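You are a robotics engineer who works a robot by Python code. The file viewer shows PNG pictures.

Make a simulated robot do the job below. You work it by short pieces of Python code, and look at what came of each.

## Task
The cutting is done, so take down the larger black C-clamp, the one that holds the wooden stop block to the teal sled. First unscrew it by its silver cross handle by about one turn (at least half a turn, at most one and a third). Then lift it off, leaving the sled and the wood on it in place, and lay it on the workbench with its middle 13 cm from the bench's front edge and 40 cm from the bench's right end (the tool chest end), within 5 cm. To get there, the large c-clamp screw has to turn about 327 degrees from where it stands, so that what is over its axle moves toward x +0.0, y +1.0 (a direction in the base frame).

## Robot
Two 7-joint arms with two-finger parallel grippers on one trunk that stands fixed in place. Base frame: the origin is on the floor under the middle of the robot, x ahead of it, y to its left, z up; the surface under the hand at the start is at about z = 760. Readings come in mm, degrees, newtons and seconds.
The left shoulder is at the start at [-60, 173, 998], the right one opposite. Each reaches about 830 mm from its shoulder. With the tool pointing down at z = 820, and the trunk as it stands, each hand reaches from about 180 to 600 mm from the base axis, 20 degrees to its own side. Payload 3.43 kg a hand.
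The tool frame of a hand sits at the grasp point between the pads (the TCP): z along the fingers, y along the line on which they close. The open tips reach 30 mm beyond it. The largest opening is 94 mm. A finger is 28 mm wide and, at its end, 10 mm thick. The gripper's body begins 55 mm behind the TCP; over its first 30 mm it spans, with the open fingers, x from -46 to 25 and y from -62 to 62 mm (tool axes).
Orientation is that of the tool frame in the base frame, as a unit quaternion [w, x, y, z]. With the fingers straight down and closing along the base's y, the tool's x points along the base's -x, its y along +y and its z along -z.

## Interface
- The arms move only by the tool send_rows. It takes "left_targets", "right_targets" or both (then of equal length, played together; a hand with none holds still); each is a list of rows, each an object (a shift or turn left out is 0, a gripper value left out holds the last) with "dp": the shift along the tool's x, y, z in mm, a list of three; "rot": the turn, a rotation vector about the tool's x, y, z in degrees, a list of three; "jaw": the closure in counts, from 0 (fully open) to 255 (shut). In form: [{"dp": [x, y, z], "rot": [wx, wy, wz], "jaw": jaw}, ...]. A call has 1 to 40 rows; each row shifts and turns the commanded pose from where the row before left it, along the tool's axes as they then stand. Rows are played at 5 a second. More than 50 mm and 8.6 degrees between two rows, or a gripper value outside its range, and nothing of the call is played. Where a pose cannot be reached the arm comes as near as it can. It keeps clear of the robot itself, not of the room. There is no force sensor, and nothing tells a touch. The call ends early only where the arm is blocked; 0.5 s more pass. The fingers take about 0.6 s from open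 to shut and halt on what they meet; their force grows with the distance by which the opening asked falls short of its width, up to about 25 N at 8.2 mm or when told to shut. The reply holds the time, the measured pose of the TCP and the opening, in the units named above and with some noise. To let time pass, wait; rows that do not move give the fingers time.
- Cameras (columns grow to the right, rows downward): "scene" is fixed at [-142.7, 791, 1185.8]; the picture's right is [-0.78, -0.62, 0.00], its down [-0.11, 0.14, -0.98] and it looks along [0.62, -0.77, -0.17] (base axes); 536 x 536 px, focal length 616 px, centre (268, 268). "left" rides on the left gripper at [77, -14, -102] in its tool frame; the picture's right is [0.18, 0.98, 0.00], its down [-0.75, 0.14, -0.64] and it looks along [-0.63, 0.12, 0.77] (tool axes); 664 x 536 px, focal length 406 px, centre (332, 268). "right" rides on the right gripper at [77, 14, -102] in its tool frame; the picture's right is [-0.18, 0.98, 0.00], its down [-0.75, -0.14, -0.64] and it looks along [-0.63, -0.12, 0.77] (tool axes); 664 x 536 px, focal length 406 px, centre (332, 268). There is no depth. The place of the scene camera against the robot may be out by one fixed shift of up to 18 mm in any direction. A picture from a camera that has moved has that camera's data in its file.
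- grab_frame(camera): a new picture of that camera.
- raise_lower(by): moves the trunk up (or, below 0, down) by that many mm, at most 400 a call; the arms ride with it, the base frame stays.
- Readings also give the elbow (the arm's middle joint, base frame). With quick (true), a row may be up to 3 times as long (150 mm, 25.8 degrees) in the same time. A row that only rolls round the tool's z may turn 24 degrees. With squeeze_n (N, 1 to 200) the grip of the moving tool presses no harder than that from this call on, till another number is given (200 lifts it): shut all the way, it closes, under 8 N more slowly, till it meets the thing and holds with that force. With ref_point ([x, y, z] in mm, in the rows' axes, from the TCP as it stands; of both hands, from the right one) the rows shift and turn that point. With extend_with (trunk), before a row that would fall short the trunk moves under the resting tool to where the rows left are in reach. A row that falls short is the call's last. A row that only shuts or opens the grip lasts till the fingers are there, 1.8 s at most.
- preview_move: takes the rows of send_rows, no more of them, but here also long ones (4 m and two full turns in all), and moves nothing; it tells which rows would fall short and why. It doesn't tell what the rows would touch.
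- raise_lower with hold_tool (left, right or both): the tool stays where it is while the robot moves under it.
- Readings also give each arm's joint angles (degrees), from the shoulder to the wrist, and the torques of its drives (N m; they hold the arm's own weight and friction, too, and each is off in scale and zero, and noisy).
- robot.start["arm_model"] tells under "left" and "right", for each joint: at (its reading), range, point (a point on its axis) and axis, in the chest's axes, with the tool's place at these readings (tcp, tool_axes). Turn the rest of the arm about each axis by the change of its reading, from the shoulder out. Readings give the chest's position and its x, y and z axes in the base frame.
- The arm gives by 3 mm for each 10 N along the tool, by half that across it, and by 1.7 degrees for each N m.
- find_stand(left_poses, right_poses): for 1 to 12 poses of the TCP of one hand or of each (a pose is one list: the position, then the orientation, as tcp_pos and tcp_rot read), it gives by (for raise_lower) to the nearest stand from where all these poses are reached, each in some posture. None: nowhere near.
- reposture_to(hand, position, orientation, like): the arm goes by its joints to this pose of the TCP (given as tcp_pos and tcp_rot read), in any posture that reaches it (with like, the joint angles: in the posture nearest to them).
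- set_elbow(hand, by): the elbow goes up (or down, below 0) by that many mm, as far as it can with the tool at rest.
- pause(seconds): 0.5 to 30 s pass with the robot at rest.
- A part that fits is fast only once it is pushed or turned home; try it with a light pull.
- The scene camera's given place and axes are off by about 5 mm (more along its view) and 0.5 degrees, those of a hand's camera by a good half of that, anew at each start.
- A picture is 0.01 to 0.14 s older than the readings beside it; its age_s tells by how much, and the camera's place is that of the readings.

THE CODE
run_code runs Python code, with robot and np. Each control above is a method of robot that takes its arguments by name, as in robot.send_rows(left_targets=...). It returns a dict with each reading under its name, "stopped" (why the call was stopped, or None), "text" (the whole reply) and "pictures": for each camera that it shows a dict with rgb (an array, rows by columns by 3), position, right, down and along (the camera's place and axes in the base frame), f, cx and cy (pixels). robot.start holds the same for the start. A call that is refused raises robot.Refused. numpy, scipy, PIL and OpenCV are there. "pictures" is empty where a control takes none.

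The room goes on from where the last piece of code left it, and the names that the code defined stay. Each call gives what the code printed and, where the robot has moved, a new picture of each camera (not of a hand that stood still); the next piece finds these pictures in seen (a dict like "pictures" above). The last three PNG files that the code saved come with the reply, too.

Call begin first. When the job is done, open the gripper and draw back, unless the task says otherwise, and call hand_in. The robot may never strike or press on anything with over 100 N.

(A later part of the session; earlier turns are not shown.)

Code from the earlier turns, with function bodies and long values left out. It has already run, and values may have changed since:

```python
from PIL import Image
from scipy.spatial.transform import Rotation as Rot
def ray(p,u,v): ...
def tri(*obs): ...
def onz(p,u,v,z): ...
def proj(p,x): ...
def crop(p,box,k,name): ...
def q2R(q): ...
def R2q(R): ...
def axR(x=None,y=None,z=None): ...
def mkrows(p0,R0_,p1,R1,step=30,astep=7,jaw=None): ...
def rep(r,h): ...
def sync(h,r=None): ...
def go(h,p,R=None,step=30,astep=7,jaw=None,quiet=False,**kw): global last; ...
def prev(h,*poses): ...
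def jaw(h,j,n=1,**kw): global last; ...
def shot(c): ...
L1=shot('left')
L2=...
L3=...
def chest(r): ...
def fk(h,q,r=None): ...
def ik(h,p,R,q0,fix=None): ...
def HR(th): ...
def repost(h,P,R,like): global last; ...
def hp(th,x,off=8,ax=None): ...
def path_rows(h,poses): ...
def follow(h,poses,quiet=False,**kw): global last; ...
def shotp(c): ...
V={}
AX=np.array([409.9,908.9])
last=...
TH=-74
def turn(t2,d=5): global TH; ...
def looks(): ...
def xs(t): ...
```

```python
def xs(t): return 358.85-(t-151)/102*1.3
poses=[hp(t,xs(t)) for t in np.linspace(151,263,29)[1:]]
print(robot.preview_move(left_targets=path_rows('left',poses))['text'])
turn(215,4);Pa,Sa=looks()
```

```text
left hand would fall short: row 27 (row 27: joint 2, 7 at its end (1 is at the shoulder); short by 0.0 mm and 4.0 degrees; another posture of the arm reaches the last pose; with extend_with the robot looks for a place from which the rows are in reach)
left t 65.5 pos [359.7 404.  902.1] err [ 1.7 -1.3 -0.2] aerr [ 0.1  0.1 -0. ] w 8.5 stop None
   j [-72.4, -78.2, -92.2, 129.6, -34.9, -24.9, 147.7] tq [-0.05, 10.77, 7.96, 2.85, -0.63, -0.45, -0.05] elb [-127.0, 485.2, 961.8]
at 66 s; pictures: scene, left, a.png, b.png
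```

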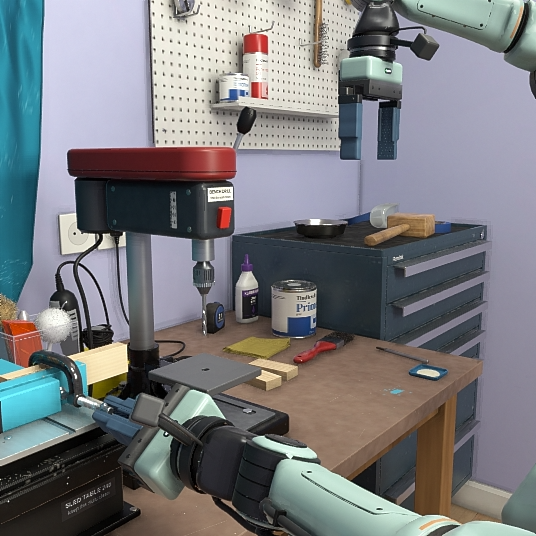

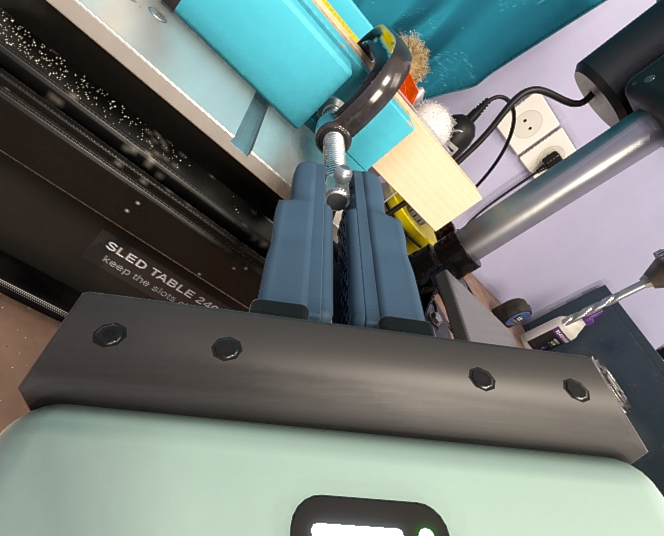

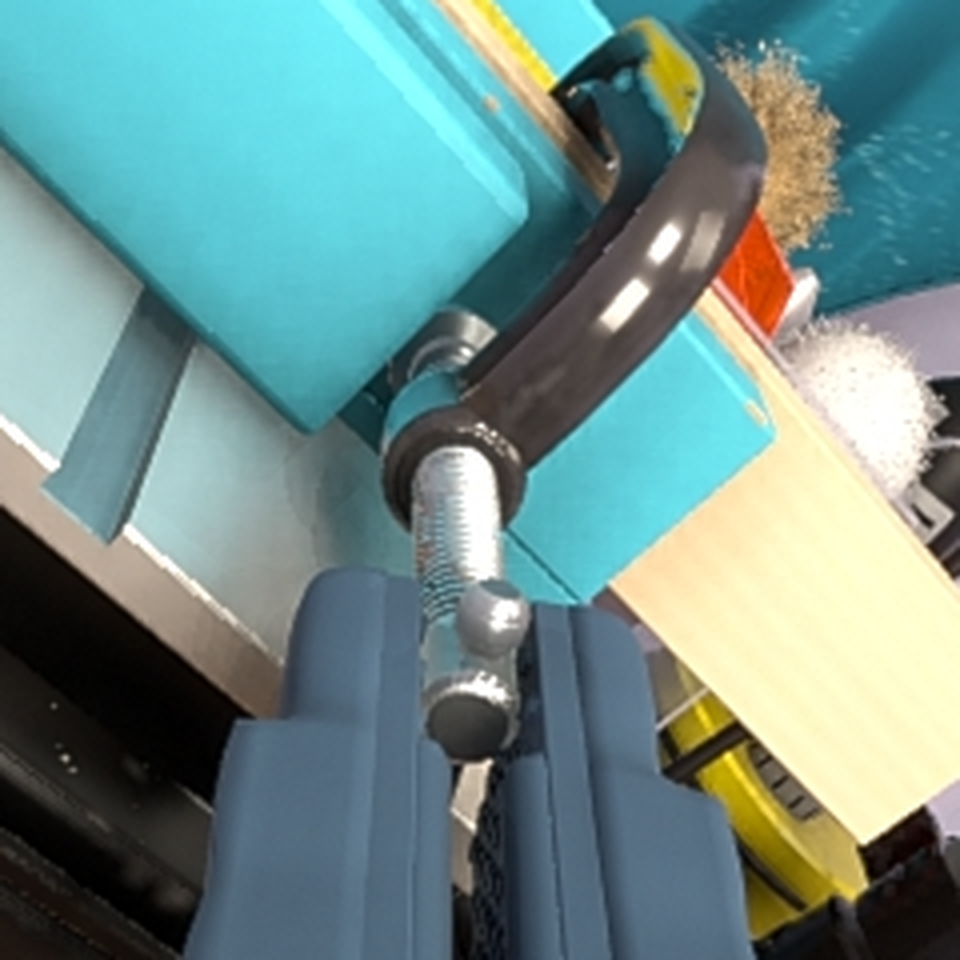

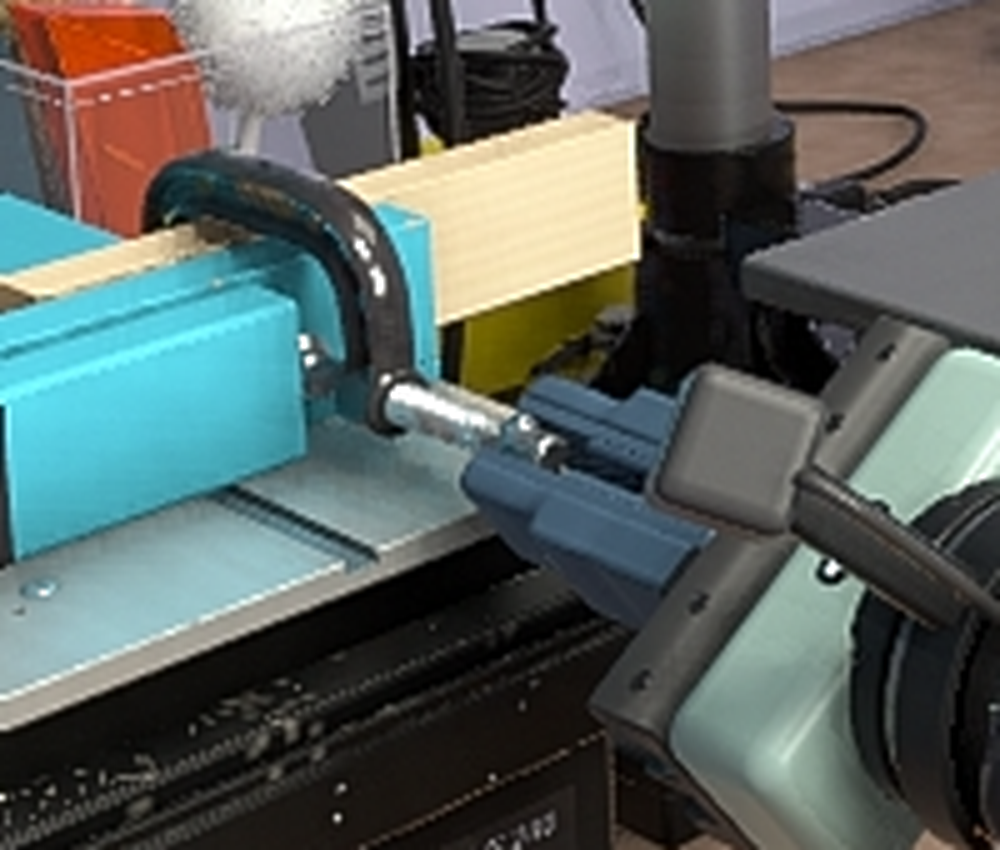

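```python
turn(235,3);Pb,Sb=looks()
```

```text
left t 67.3 pos [357.3 402.1 903.2] err [-0.5 -1.2 -1.1] aerr [0.2 0.2 0.2] w 8.5 stop None
   j [-72.3, -83.0, -89.4, 130.3, -25.7, -23.0, 155.3] tq [0.38, 10.95, 8.63, 3.07, -0.58, -0.02, 0.07] elb [-129.7, 486.2, 934.4]
at 67 s; pictures: scene, left, a.png, b.png
```

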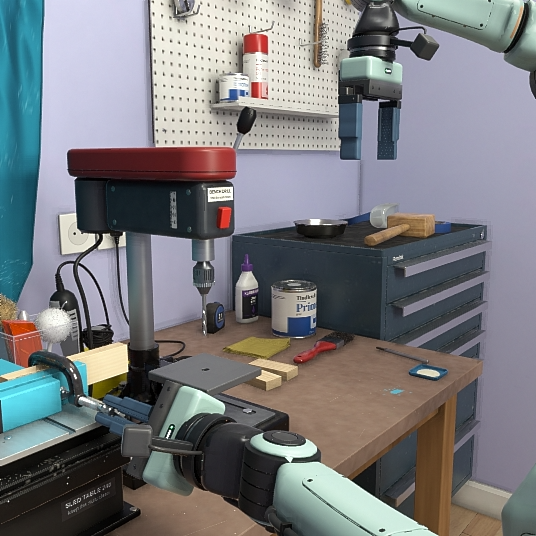

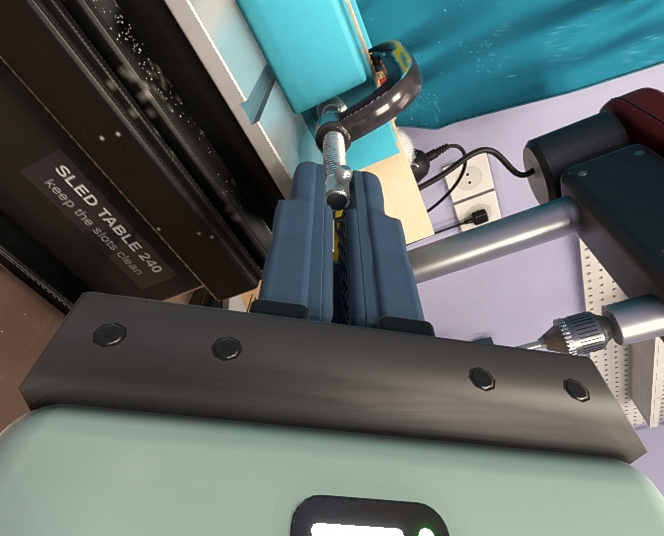

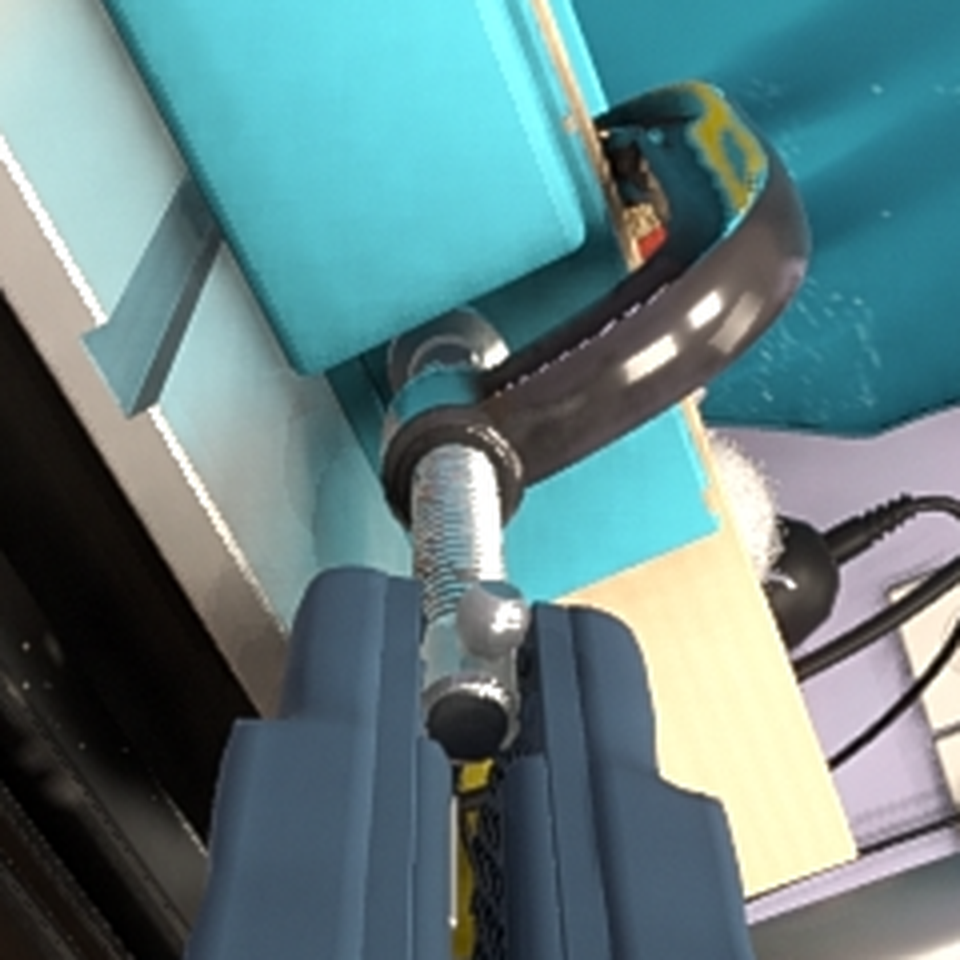

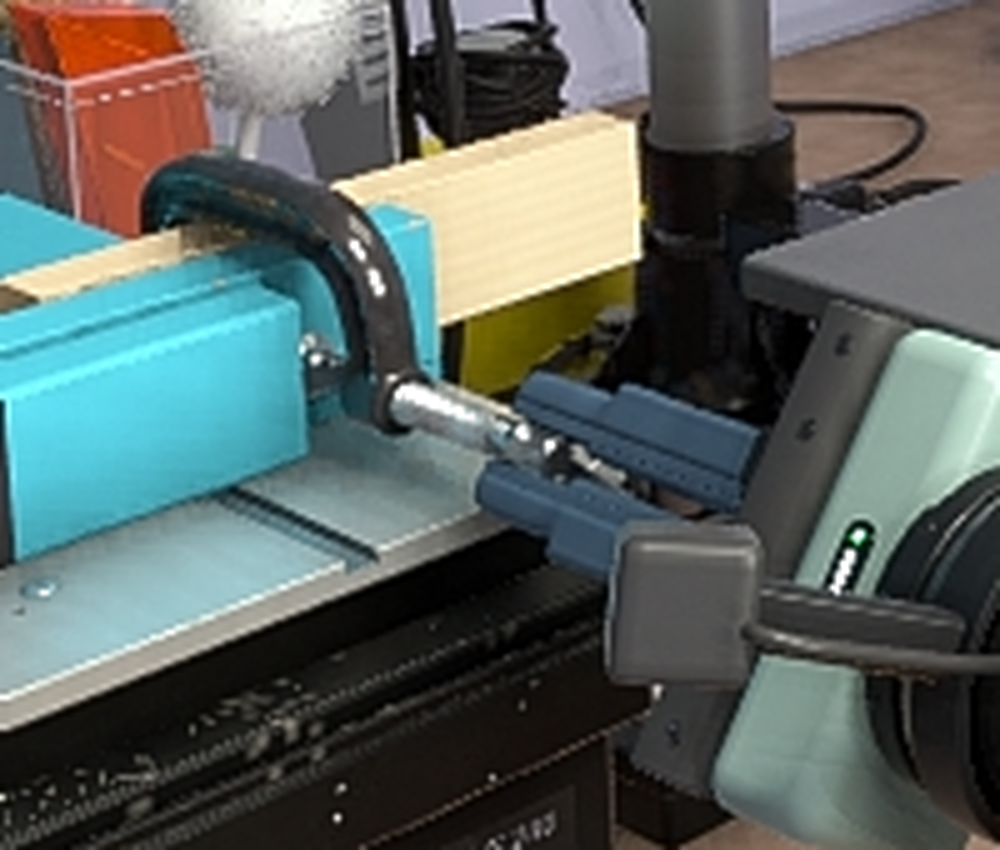

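```python
def xs(t): return 357.8
turn(252,3);Pb,Sb=looks()
poses=[hp(t,xs(t)) for t in np.linspace(252,292,11)[1:]]
print(robot.preview_move(left_targets=path_rows('left',poses))['text'])
print(last['text'])
```

```text
left t 69.1 pos [358.7 399.8 906.2] err [ 0.9 -2.5 -0.2] aerr [ 0.1 -0.  -0.2] w 8.5 stop None
   j [-72.2, -84.3, -88.8, 130.4, -23.8, -22.3, 169.7] tq [0.09, 10.27, 8.2, 2.35, -0.46, -0.03, 0.1] elb [-134.6, 483.6, 931.4]
left hand would fall short: row 2, 4, 6, 8, 10 (row 2: joint 2, 7 at its end (1 is at the shoulder); short by 1.0 mm and 4.0 degrees; another posture of the arm reaches the last pose; with extend_with the robot looks for a place from which the rows are in reach)
time_s: 69.1
left_tcp_pos: [358.7, 399.8, 906.2]
left_tcp_rot: [0.416, 0.573, 0.414, 0.572]
left_grip_width: 8.5
left_joint angles: [-72.2, -84.3, -88.8, 130.4, -23.8, -22.3, 169.7]
left_joint torques: [0.09, 10.27, 8.2, 2.35, -0.46, -0.03, 0.1]
left_elbow: [-134.6, 483.6, 931.4]
right_tcp_pos: [297.7, 2.6, 1203.8]
right_tcp_rot: [0.0, -0.001, 1.0, 0.001]
right_grip_width: 94.1
right_joint angles: [-55.9, 21.0, -12.8, 60.7, -16.4, 105.9, 38.6]
right_joint torques: [-4.25, -8.15, 2.3, -5.53, 0.02, -0.01, -0.04]
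right_elbow: [76.4, -163.3, 1294.5]
left joints allow a turn about the tool's z of: [360.0, 0.0]
trunk travel left (down, up): [-275.0, 60.0]
chest position: [-89.2, -0.0, 1002.1]
chest axes: [[0.9892, 0.0, -0.1466], [0.0, 1.0, 0.0], [0.1466, 0.0, 0.9892]]
at 69 s; pictures: scene, left, a.png, b.png
```

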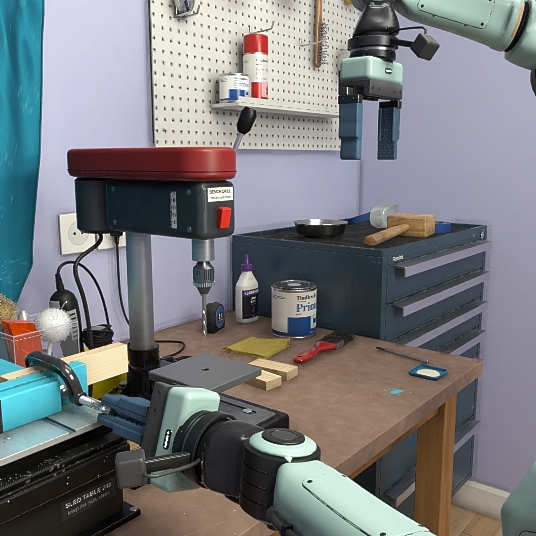

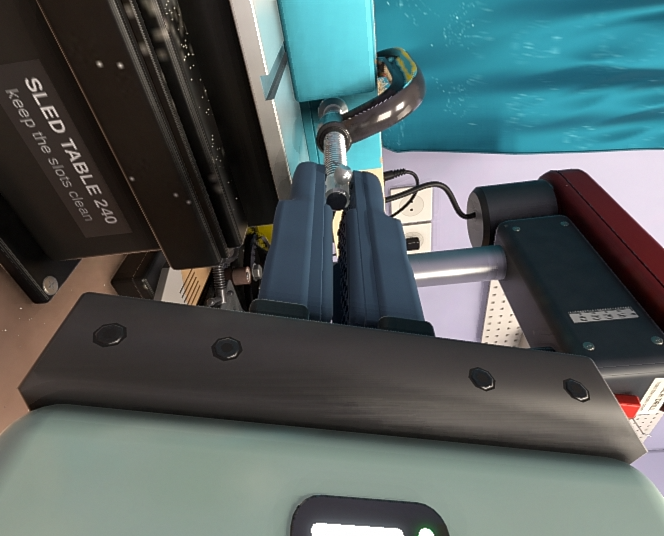

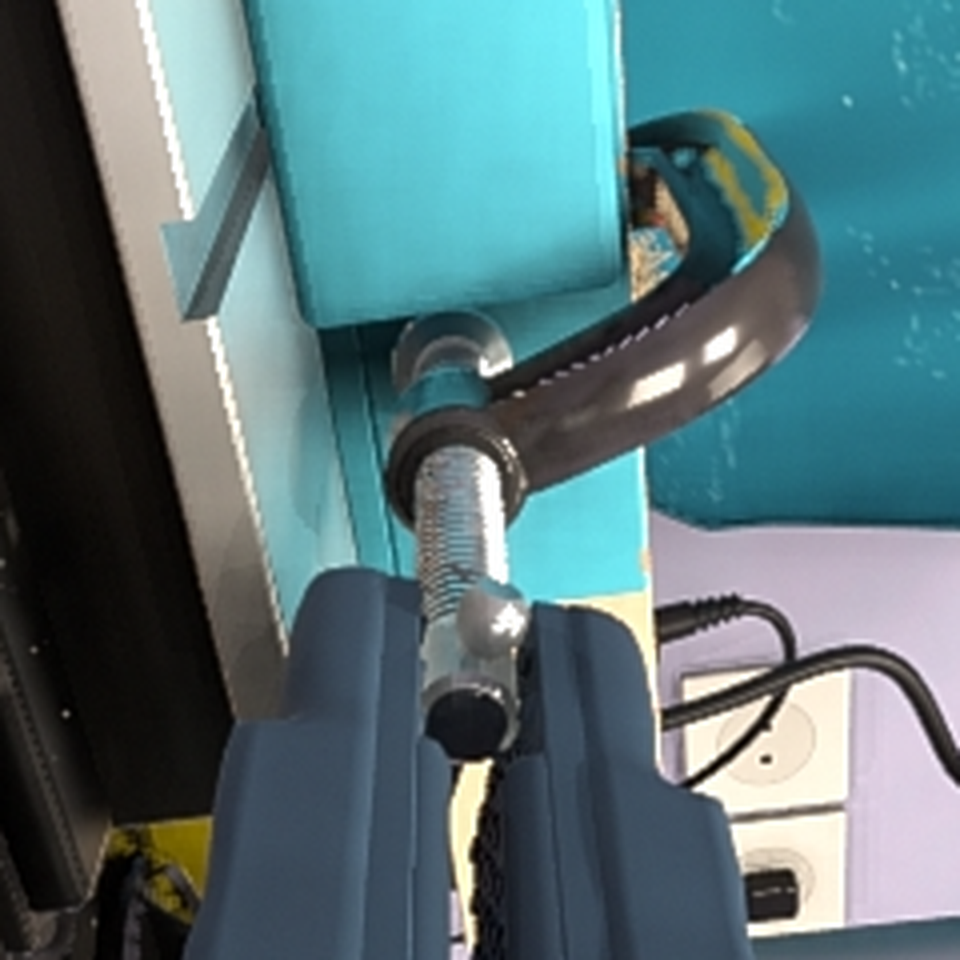

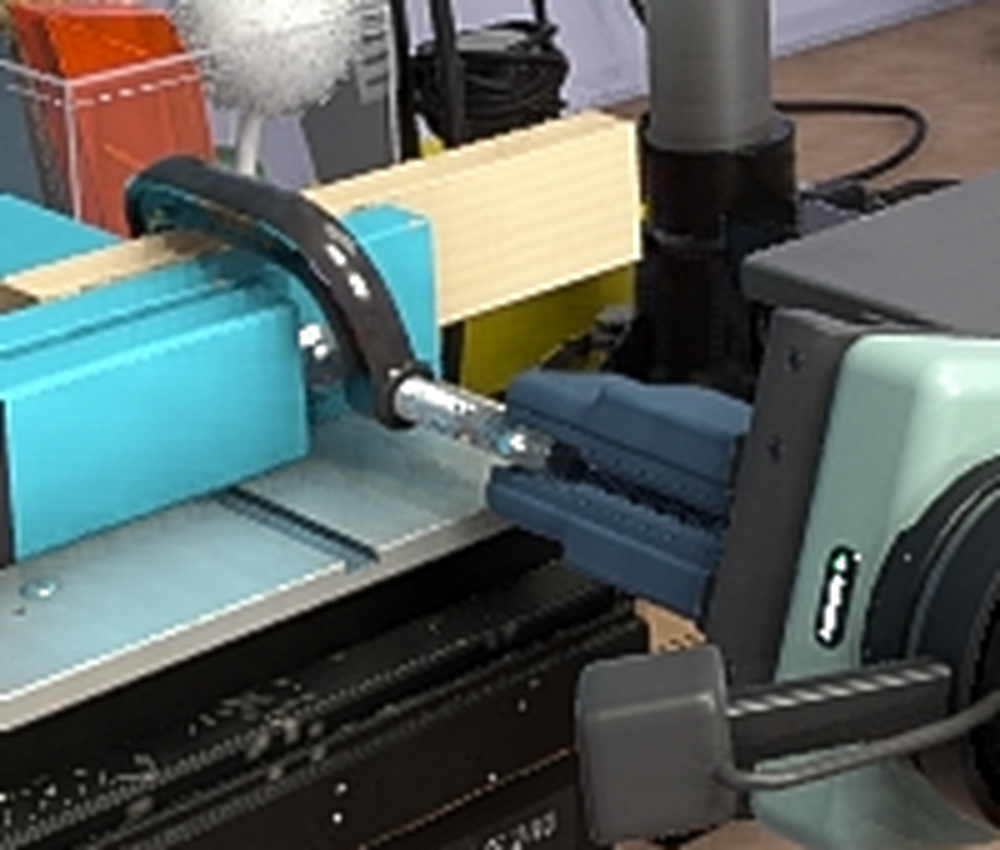

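```python
from PIL import ImageDraw
def arc(cx,cu,r,a0,a1,n=7): return [(cx+r*np.cos(np.radians(a)),cu+r*np.sin(np.radians(a))) for a in np.linspace(a0,a1,n)]
def cl(x0=437,x1=515,U=42,r0=20,r1=18):
    return [(x0,0)]+arc(x0+r0,U-r0,r0,180,90)+arc(x1-r1,U-r1,r1,90,0)+[(x1,0)]
def cpose(phi,pitch=0,yaw=0,hub=(377,409.9,908.9)):
    R=Rot.from_rotvec([0,0,yaw],degrees=True)*Rot.from_rotvec([0,pitch,0],degrees=True)*Rot.from_rotvec([-phi,0,0],degrees=True)
    return lambda x,n,u: np.array(hub)+R.apply([x-377,n,u])
def overlay(p,box,k,curves):
    im=Image.fromarray(p['rgb']).crop(box).resize(((box[2]-box[0])*k,(box[3]-box[1])*k),Image.LANCZOS);d=ImageDraw.Draw(im)
    for c,col in curves:
        q=[tuple((proj(p,x)-np.array(box[:2]))*k) for x in c];d.line(q,fill=col,width=2)
    return im
def ccurves(T,**kw): return [([T(x,0,u) for x,u in cl(**kw)],'red'),([T(377,0,0),T(520,0,0)],'lime')]
def sheet(ims,n,name):
    w=max(i.width for i in ims);h=max(i.height for i in ims)
    W=Image.new('RGB',(w*n,h*((len(ims)+n-1)//n)))
    for j,i in enumerate(ims):W.paste(i,((j%n)*w,(j//n)*h))
    W.save(name)
T=cpose(-12)
sheet([overlay(L1,(220,110,380,270),3,ccurves(T)),overlay(L2,(240,140,400,300),3,ccurves(T)),overlay(L3,(220,60,380,220),3,ccurves(T)),overlay(V[-74],(270,50,430,210),3,ccurves(T)),overlay(V[106],(240,0,400,160),3,ccurves(T)),overlay(V[196],(280,0,440,160),3,ccurves(T))],3,'a.png')
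sheet([overlay(Pb,(290,20,450,180),4,ccurves(cpose(f,1.2))) for f in(18,26)],2,'b.png')
```

```text
at 69 s; pictures: a.png, b.png
```

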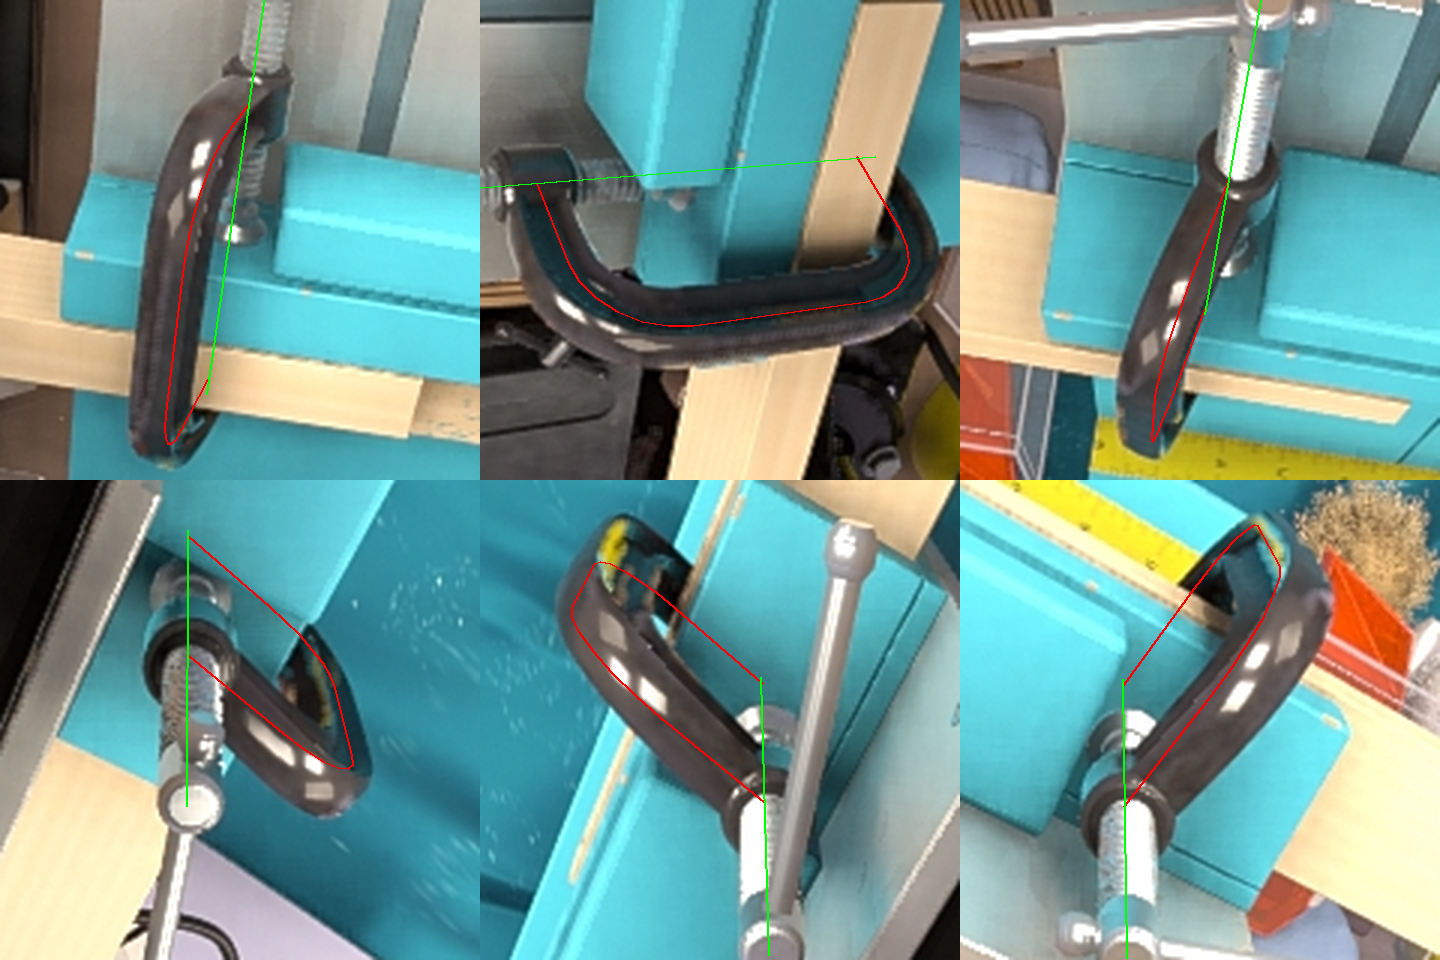

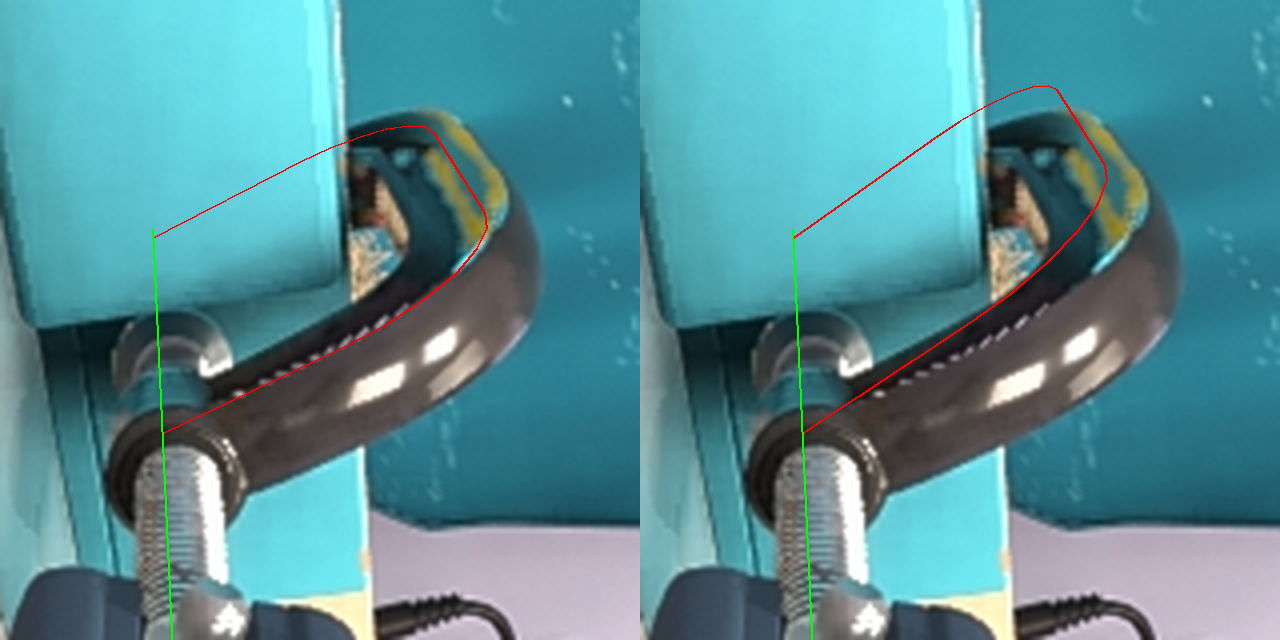

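```python
def xs(t): return 358.2
def fitview(p,fs,box=(270,10,450,190),name='a.png',**kw):
    sheet([overlay(p,box,3,ccurves(cpose(f,**kw),U=43)) for f in fs],len(fs),name)
turn(234,2);Pc,Sc=looks();fitview(Pc,(-2,6,14),pitch=0.5)
```

```text
left t 71.3 pos [359.  402.4 902.5] err [ 0.8 -1.  -1.7] aerr [-0.1  0.4  0.1] w 8.5 stop None
   j [-72.3, -79.5, -91.5, 130.1, -31.6, -24.5, 162.6] tq [-0.01, 11.29, 8.85, 2.62, -0.86, -0.63, -0.04] elb [-129.3, 488.2, 956.1]
at 71 s; pictures: scene, left, b.png, a.png
```

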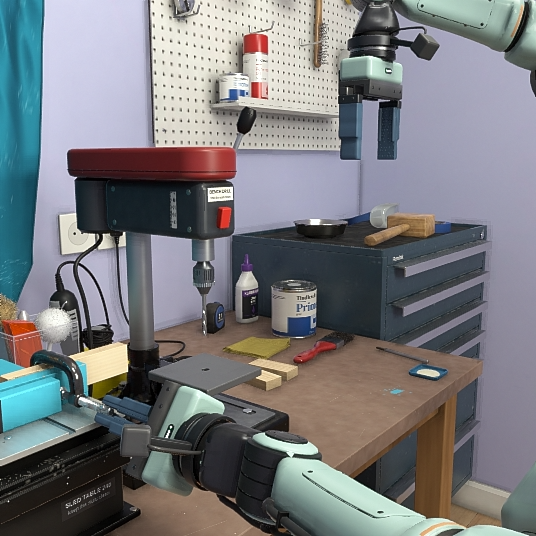

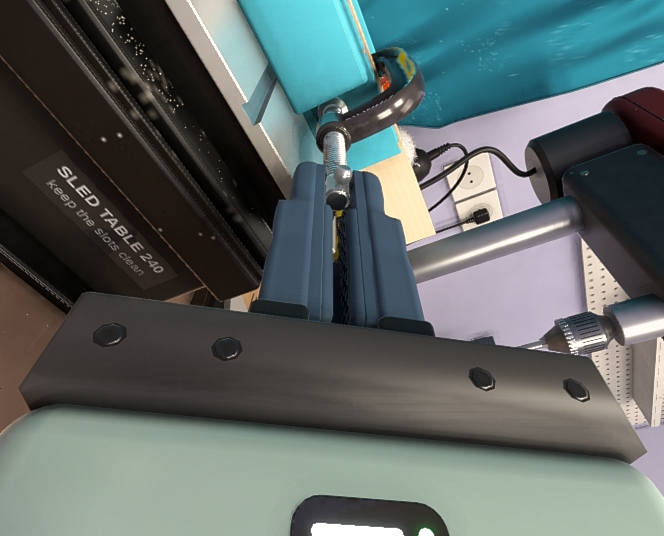

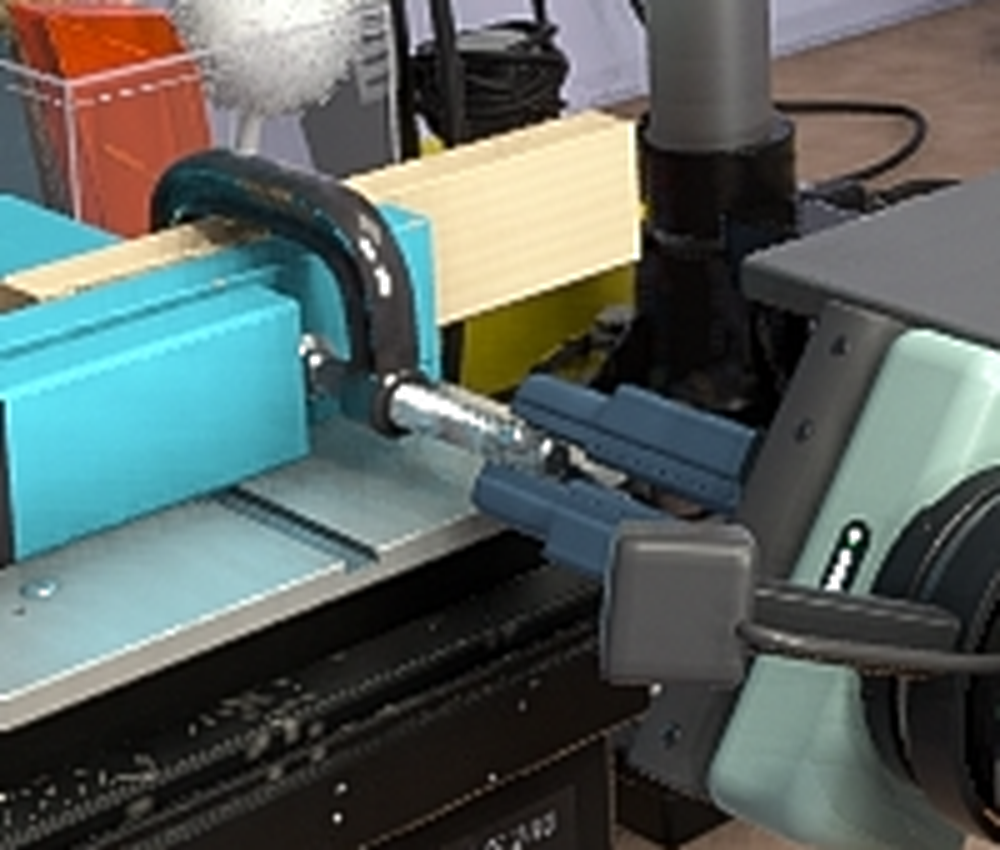

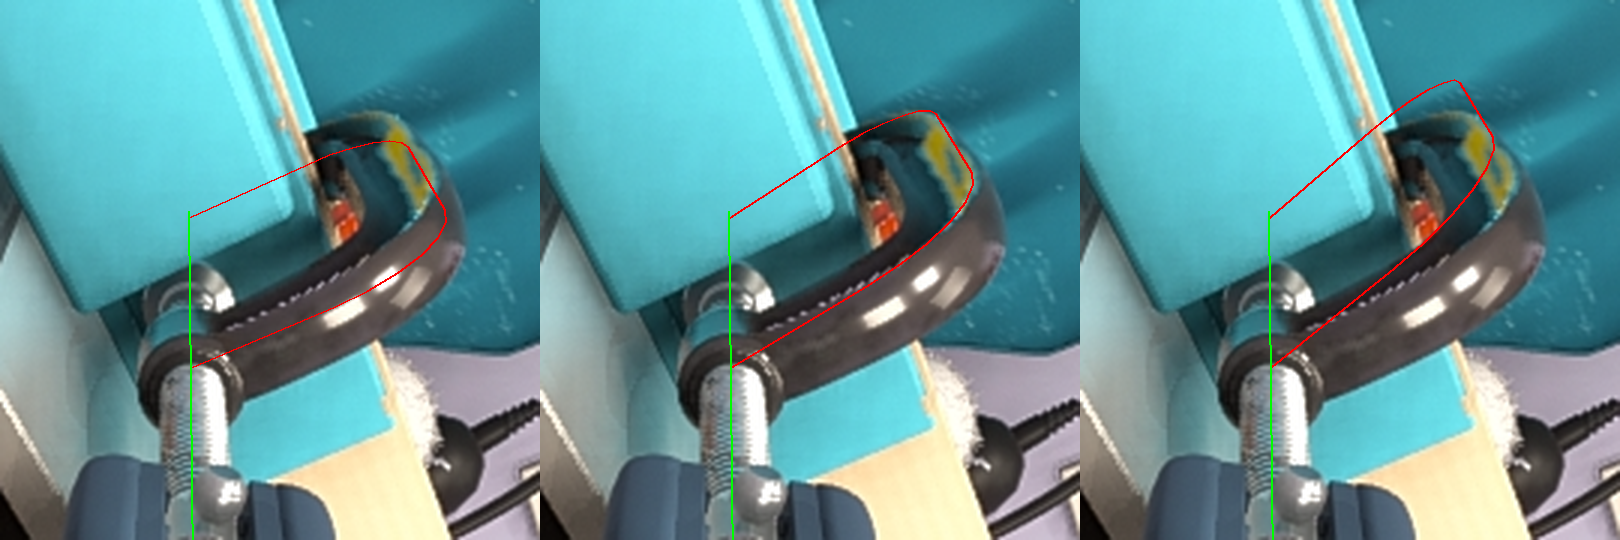

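```python
def xs(t): return 358.2
turn(218,2)
def xs(t): return 357.0-(t-218)/34*1.0
follow('left',[hp(218,357.6),hp(218,357.0)],quiet=True)
turn(236,2);Pc,Sc=looks();fitview(Pc,(-15,-7,1),pitch=0.5)
```

```text
left t 73.4 pos [359.7 403.1 901.6] err [ 1.5 -1.9 -1. ] aerr [ 0.  -0.1  0. ] w 8.5 stop None
   j [-72.5, -77.1, -93.6, 129.6, -37.8, -26.2, 153.8] tq [0.42, 11.17, 8.21, 2.25, -0.55, -0.64, -0.02] elb [-125.9, 488.3, 967.6]
left t 76.3 pos [357.2 402.  903.4] err [ 0.7 -1.3 -1. ] aerr [0.2 0.1 0.1] w 8.5 stop None
   j [-72.1, -80.7, -90.6, 130.5, -29.7, -24.2, 161.8] tq [0.3, 10.95, 8.56, 2.9, -0.7, -0.39, 0.08] elb [-133.2, 483.0, 949.2]
at 76 s; pictures: scene, b.png, a.png
```

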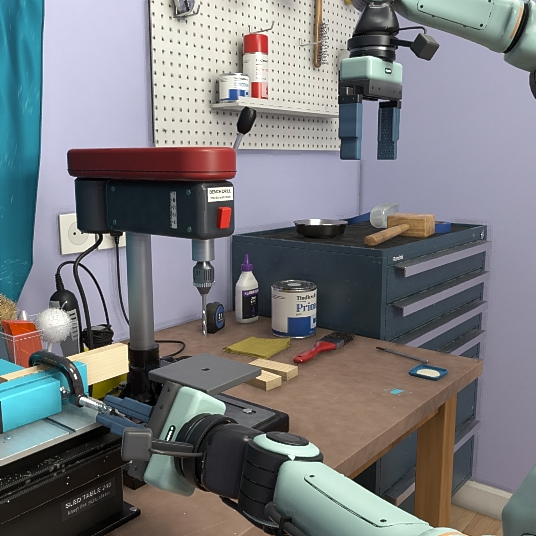

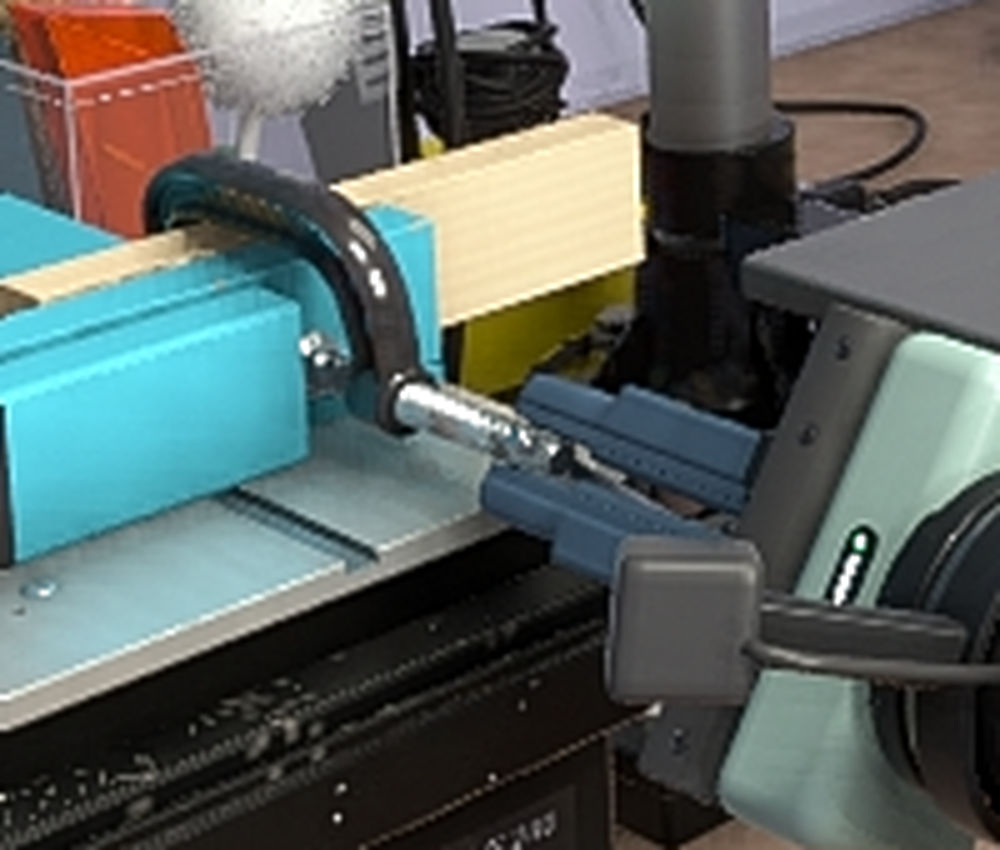

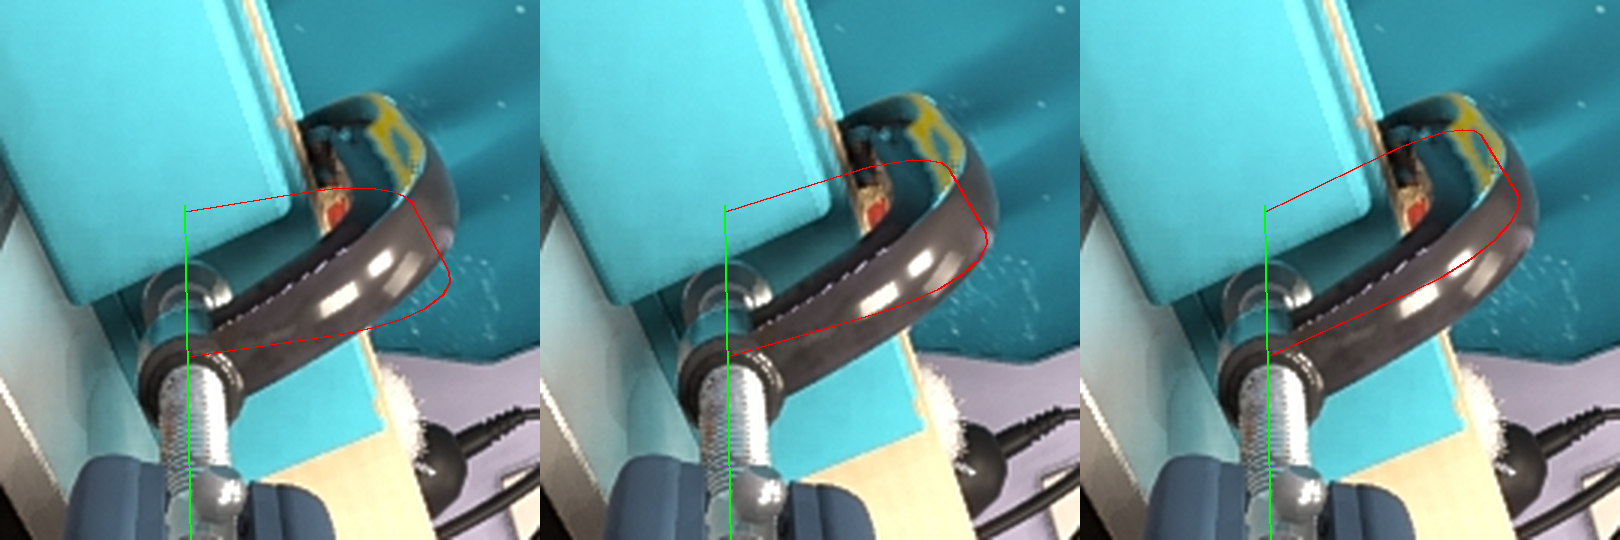

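```python
follow('left',[hp(236,357.4),hp(236,358.3)],quiet=True)
def xs(t): return 358.3
turn(216,2)
Pc=shotp('left');fitview(Pc,(-15,-7,1),pitch=0.5,box=(280,0,460,180),name='c.png')
follow('left',[hp(216,358.3,ax=AX-[0,d]) for d in np.linspace(0,5.5,9)[1:]])
Pd,Sd=looks()
```

```text
left t 79.6 pos [358.8 404.4 901.6] err [ 0.5 -0.8 -0.8] aerr [-0.3 -0.1 -0.3] w 8.5 stop None
   j [-72.5, -75.8, -93.9, 129.4, -39.6, -26.2, 155.0] tq [1.04, 11.24, 7.99, 1.43, -0.7, -0.72, -0.02] elb [-126.4, 486.4, 972.3]
left t 81.5 pos [358.  404.1 896.9] err [-0.3 -1.1 -0. ] aerr [-0.2 -0.3 -0.2] w 8.5 stop None
   j [-72.6, -77.1, -94.4, 129.2, -40.6, -26.2, 154.4] tq [0.45, 10.33, 6.88, 1.53, -0.41, -0.24, 0.03] elb [-126.1, 488.5, 965.3]
at 82 s; pictures: scene, left, c.png, a.png, b.png
```

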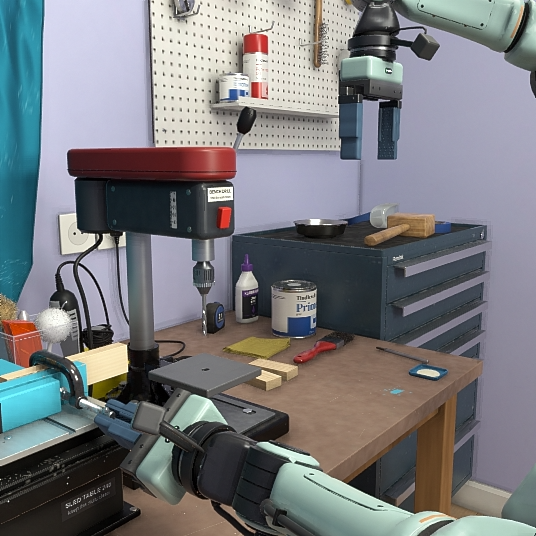

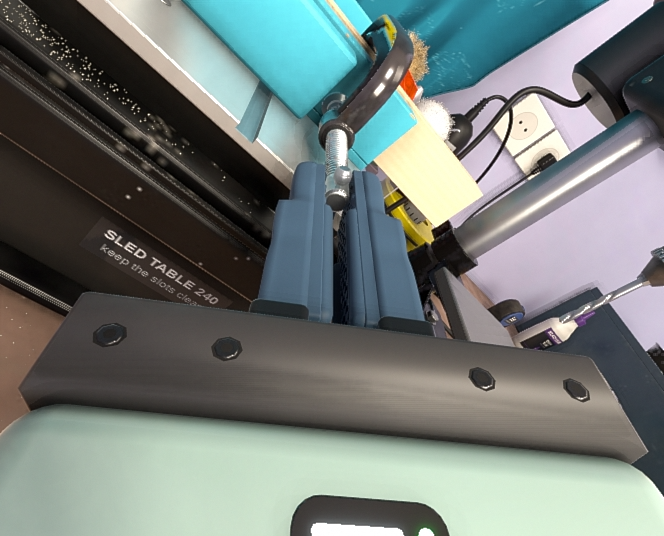

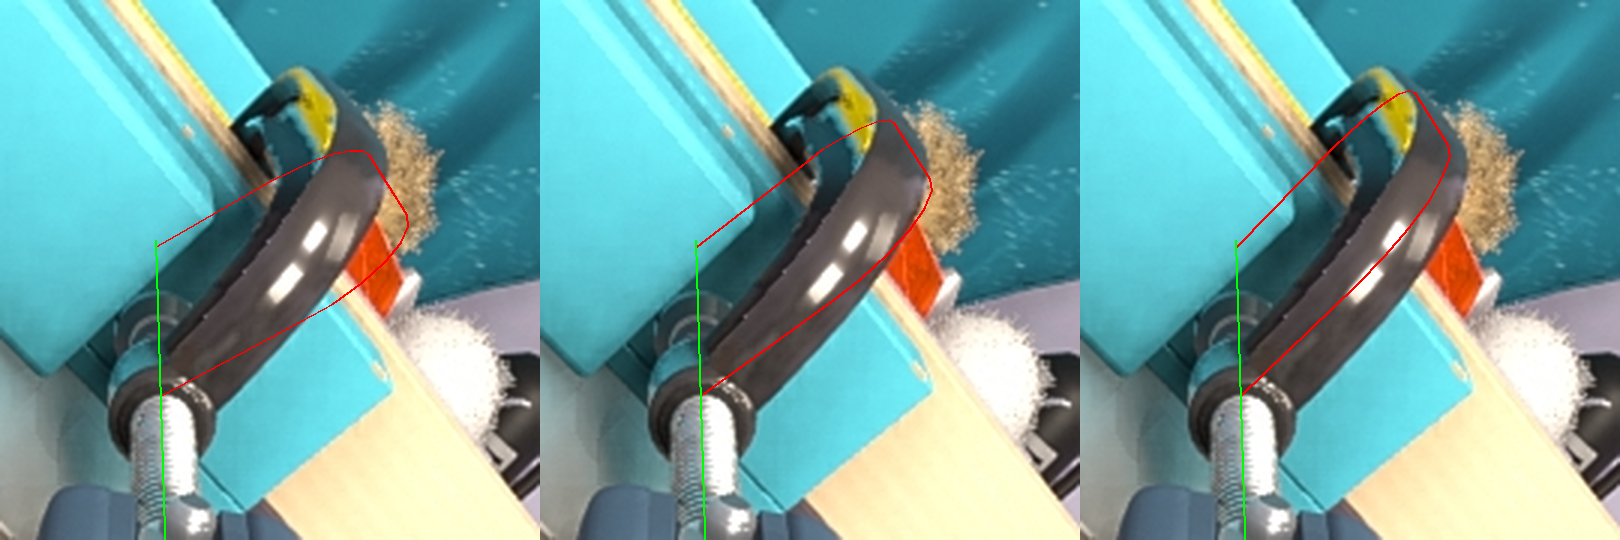

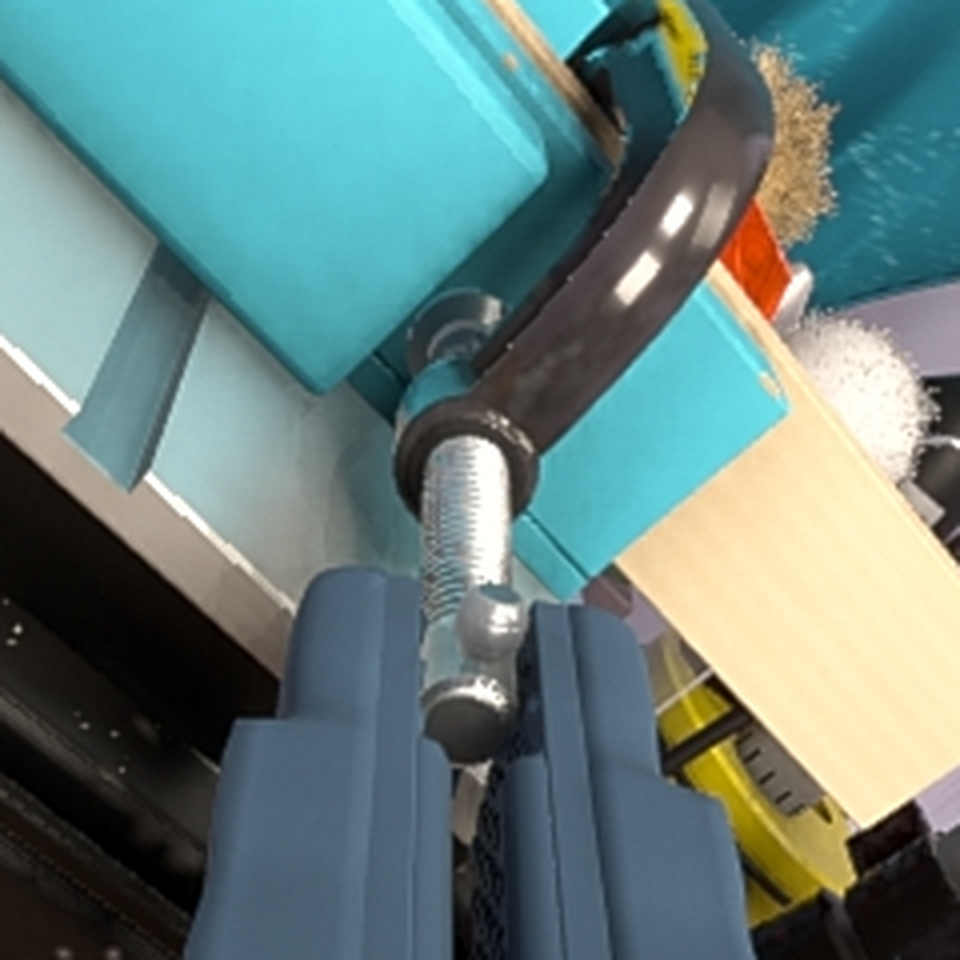

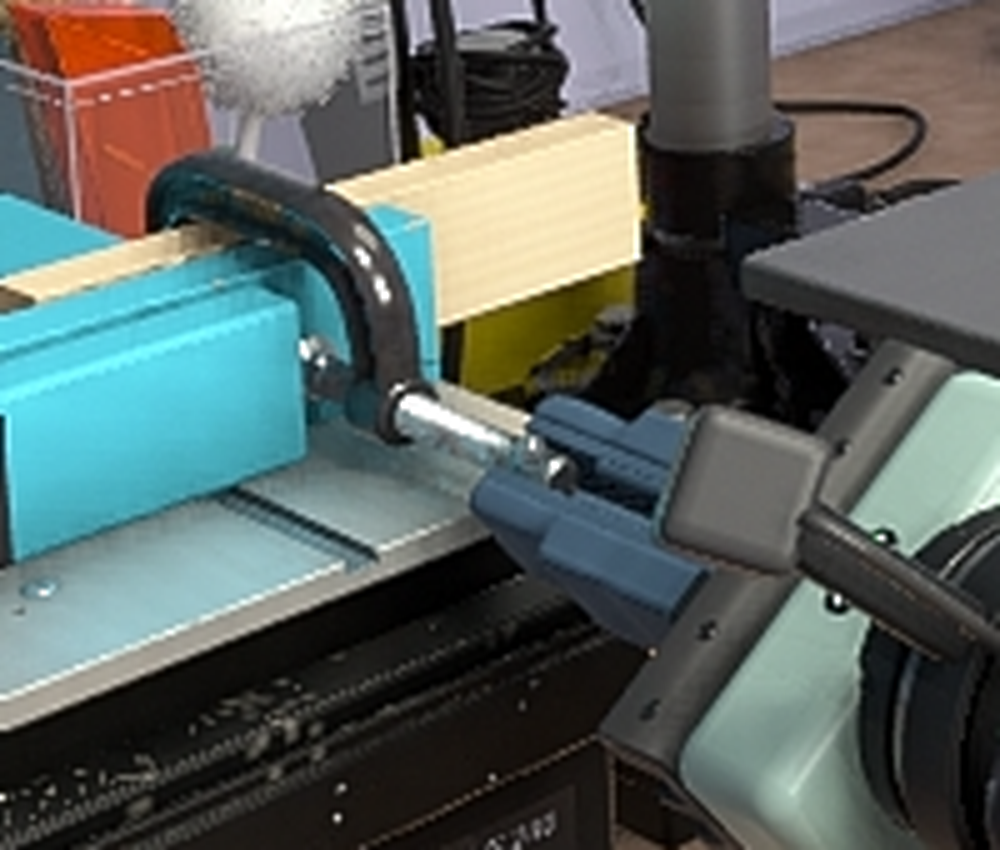

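```python
AX2=AX-[0,5.5]
follow('left',[hp(t,358.3,ax=AX2) for t in np.linspace(216,234,9)[1:]]);TH=234
Pc=shotp('left');fitview(Pc,(-2,6,14),pitch=-1,hub=(377,409.9,903.4),name='c.png')
poses=[hp(t,358.3,ax=AX2) for t in np.linspace(234,256,12)[1:]]
print(robot.preview_move(left_targets=path_rows('left',poses))['text'])
crop(shot('scene'),(0,320,200,490),5,'b.png')
```

```text
left t 83.5 pos [359.  402.2 897. ] err [ 0.7 -1.2 -1.7] aerr [ 0.  -0.1 -0.1] w 8.5 stop None
   j [-72.4, -81.6, -91.6, 129.7, -32.5, -23.6, 161.4] tq [0.56, 10.2, 8.08, 1.73, -0.34, -0.54, 0.11] elb [-130.9, 487.6, 942.2]
every row is in reach
at 83 s; pictures: scene, left, c.png, b.png
```

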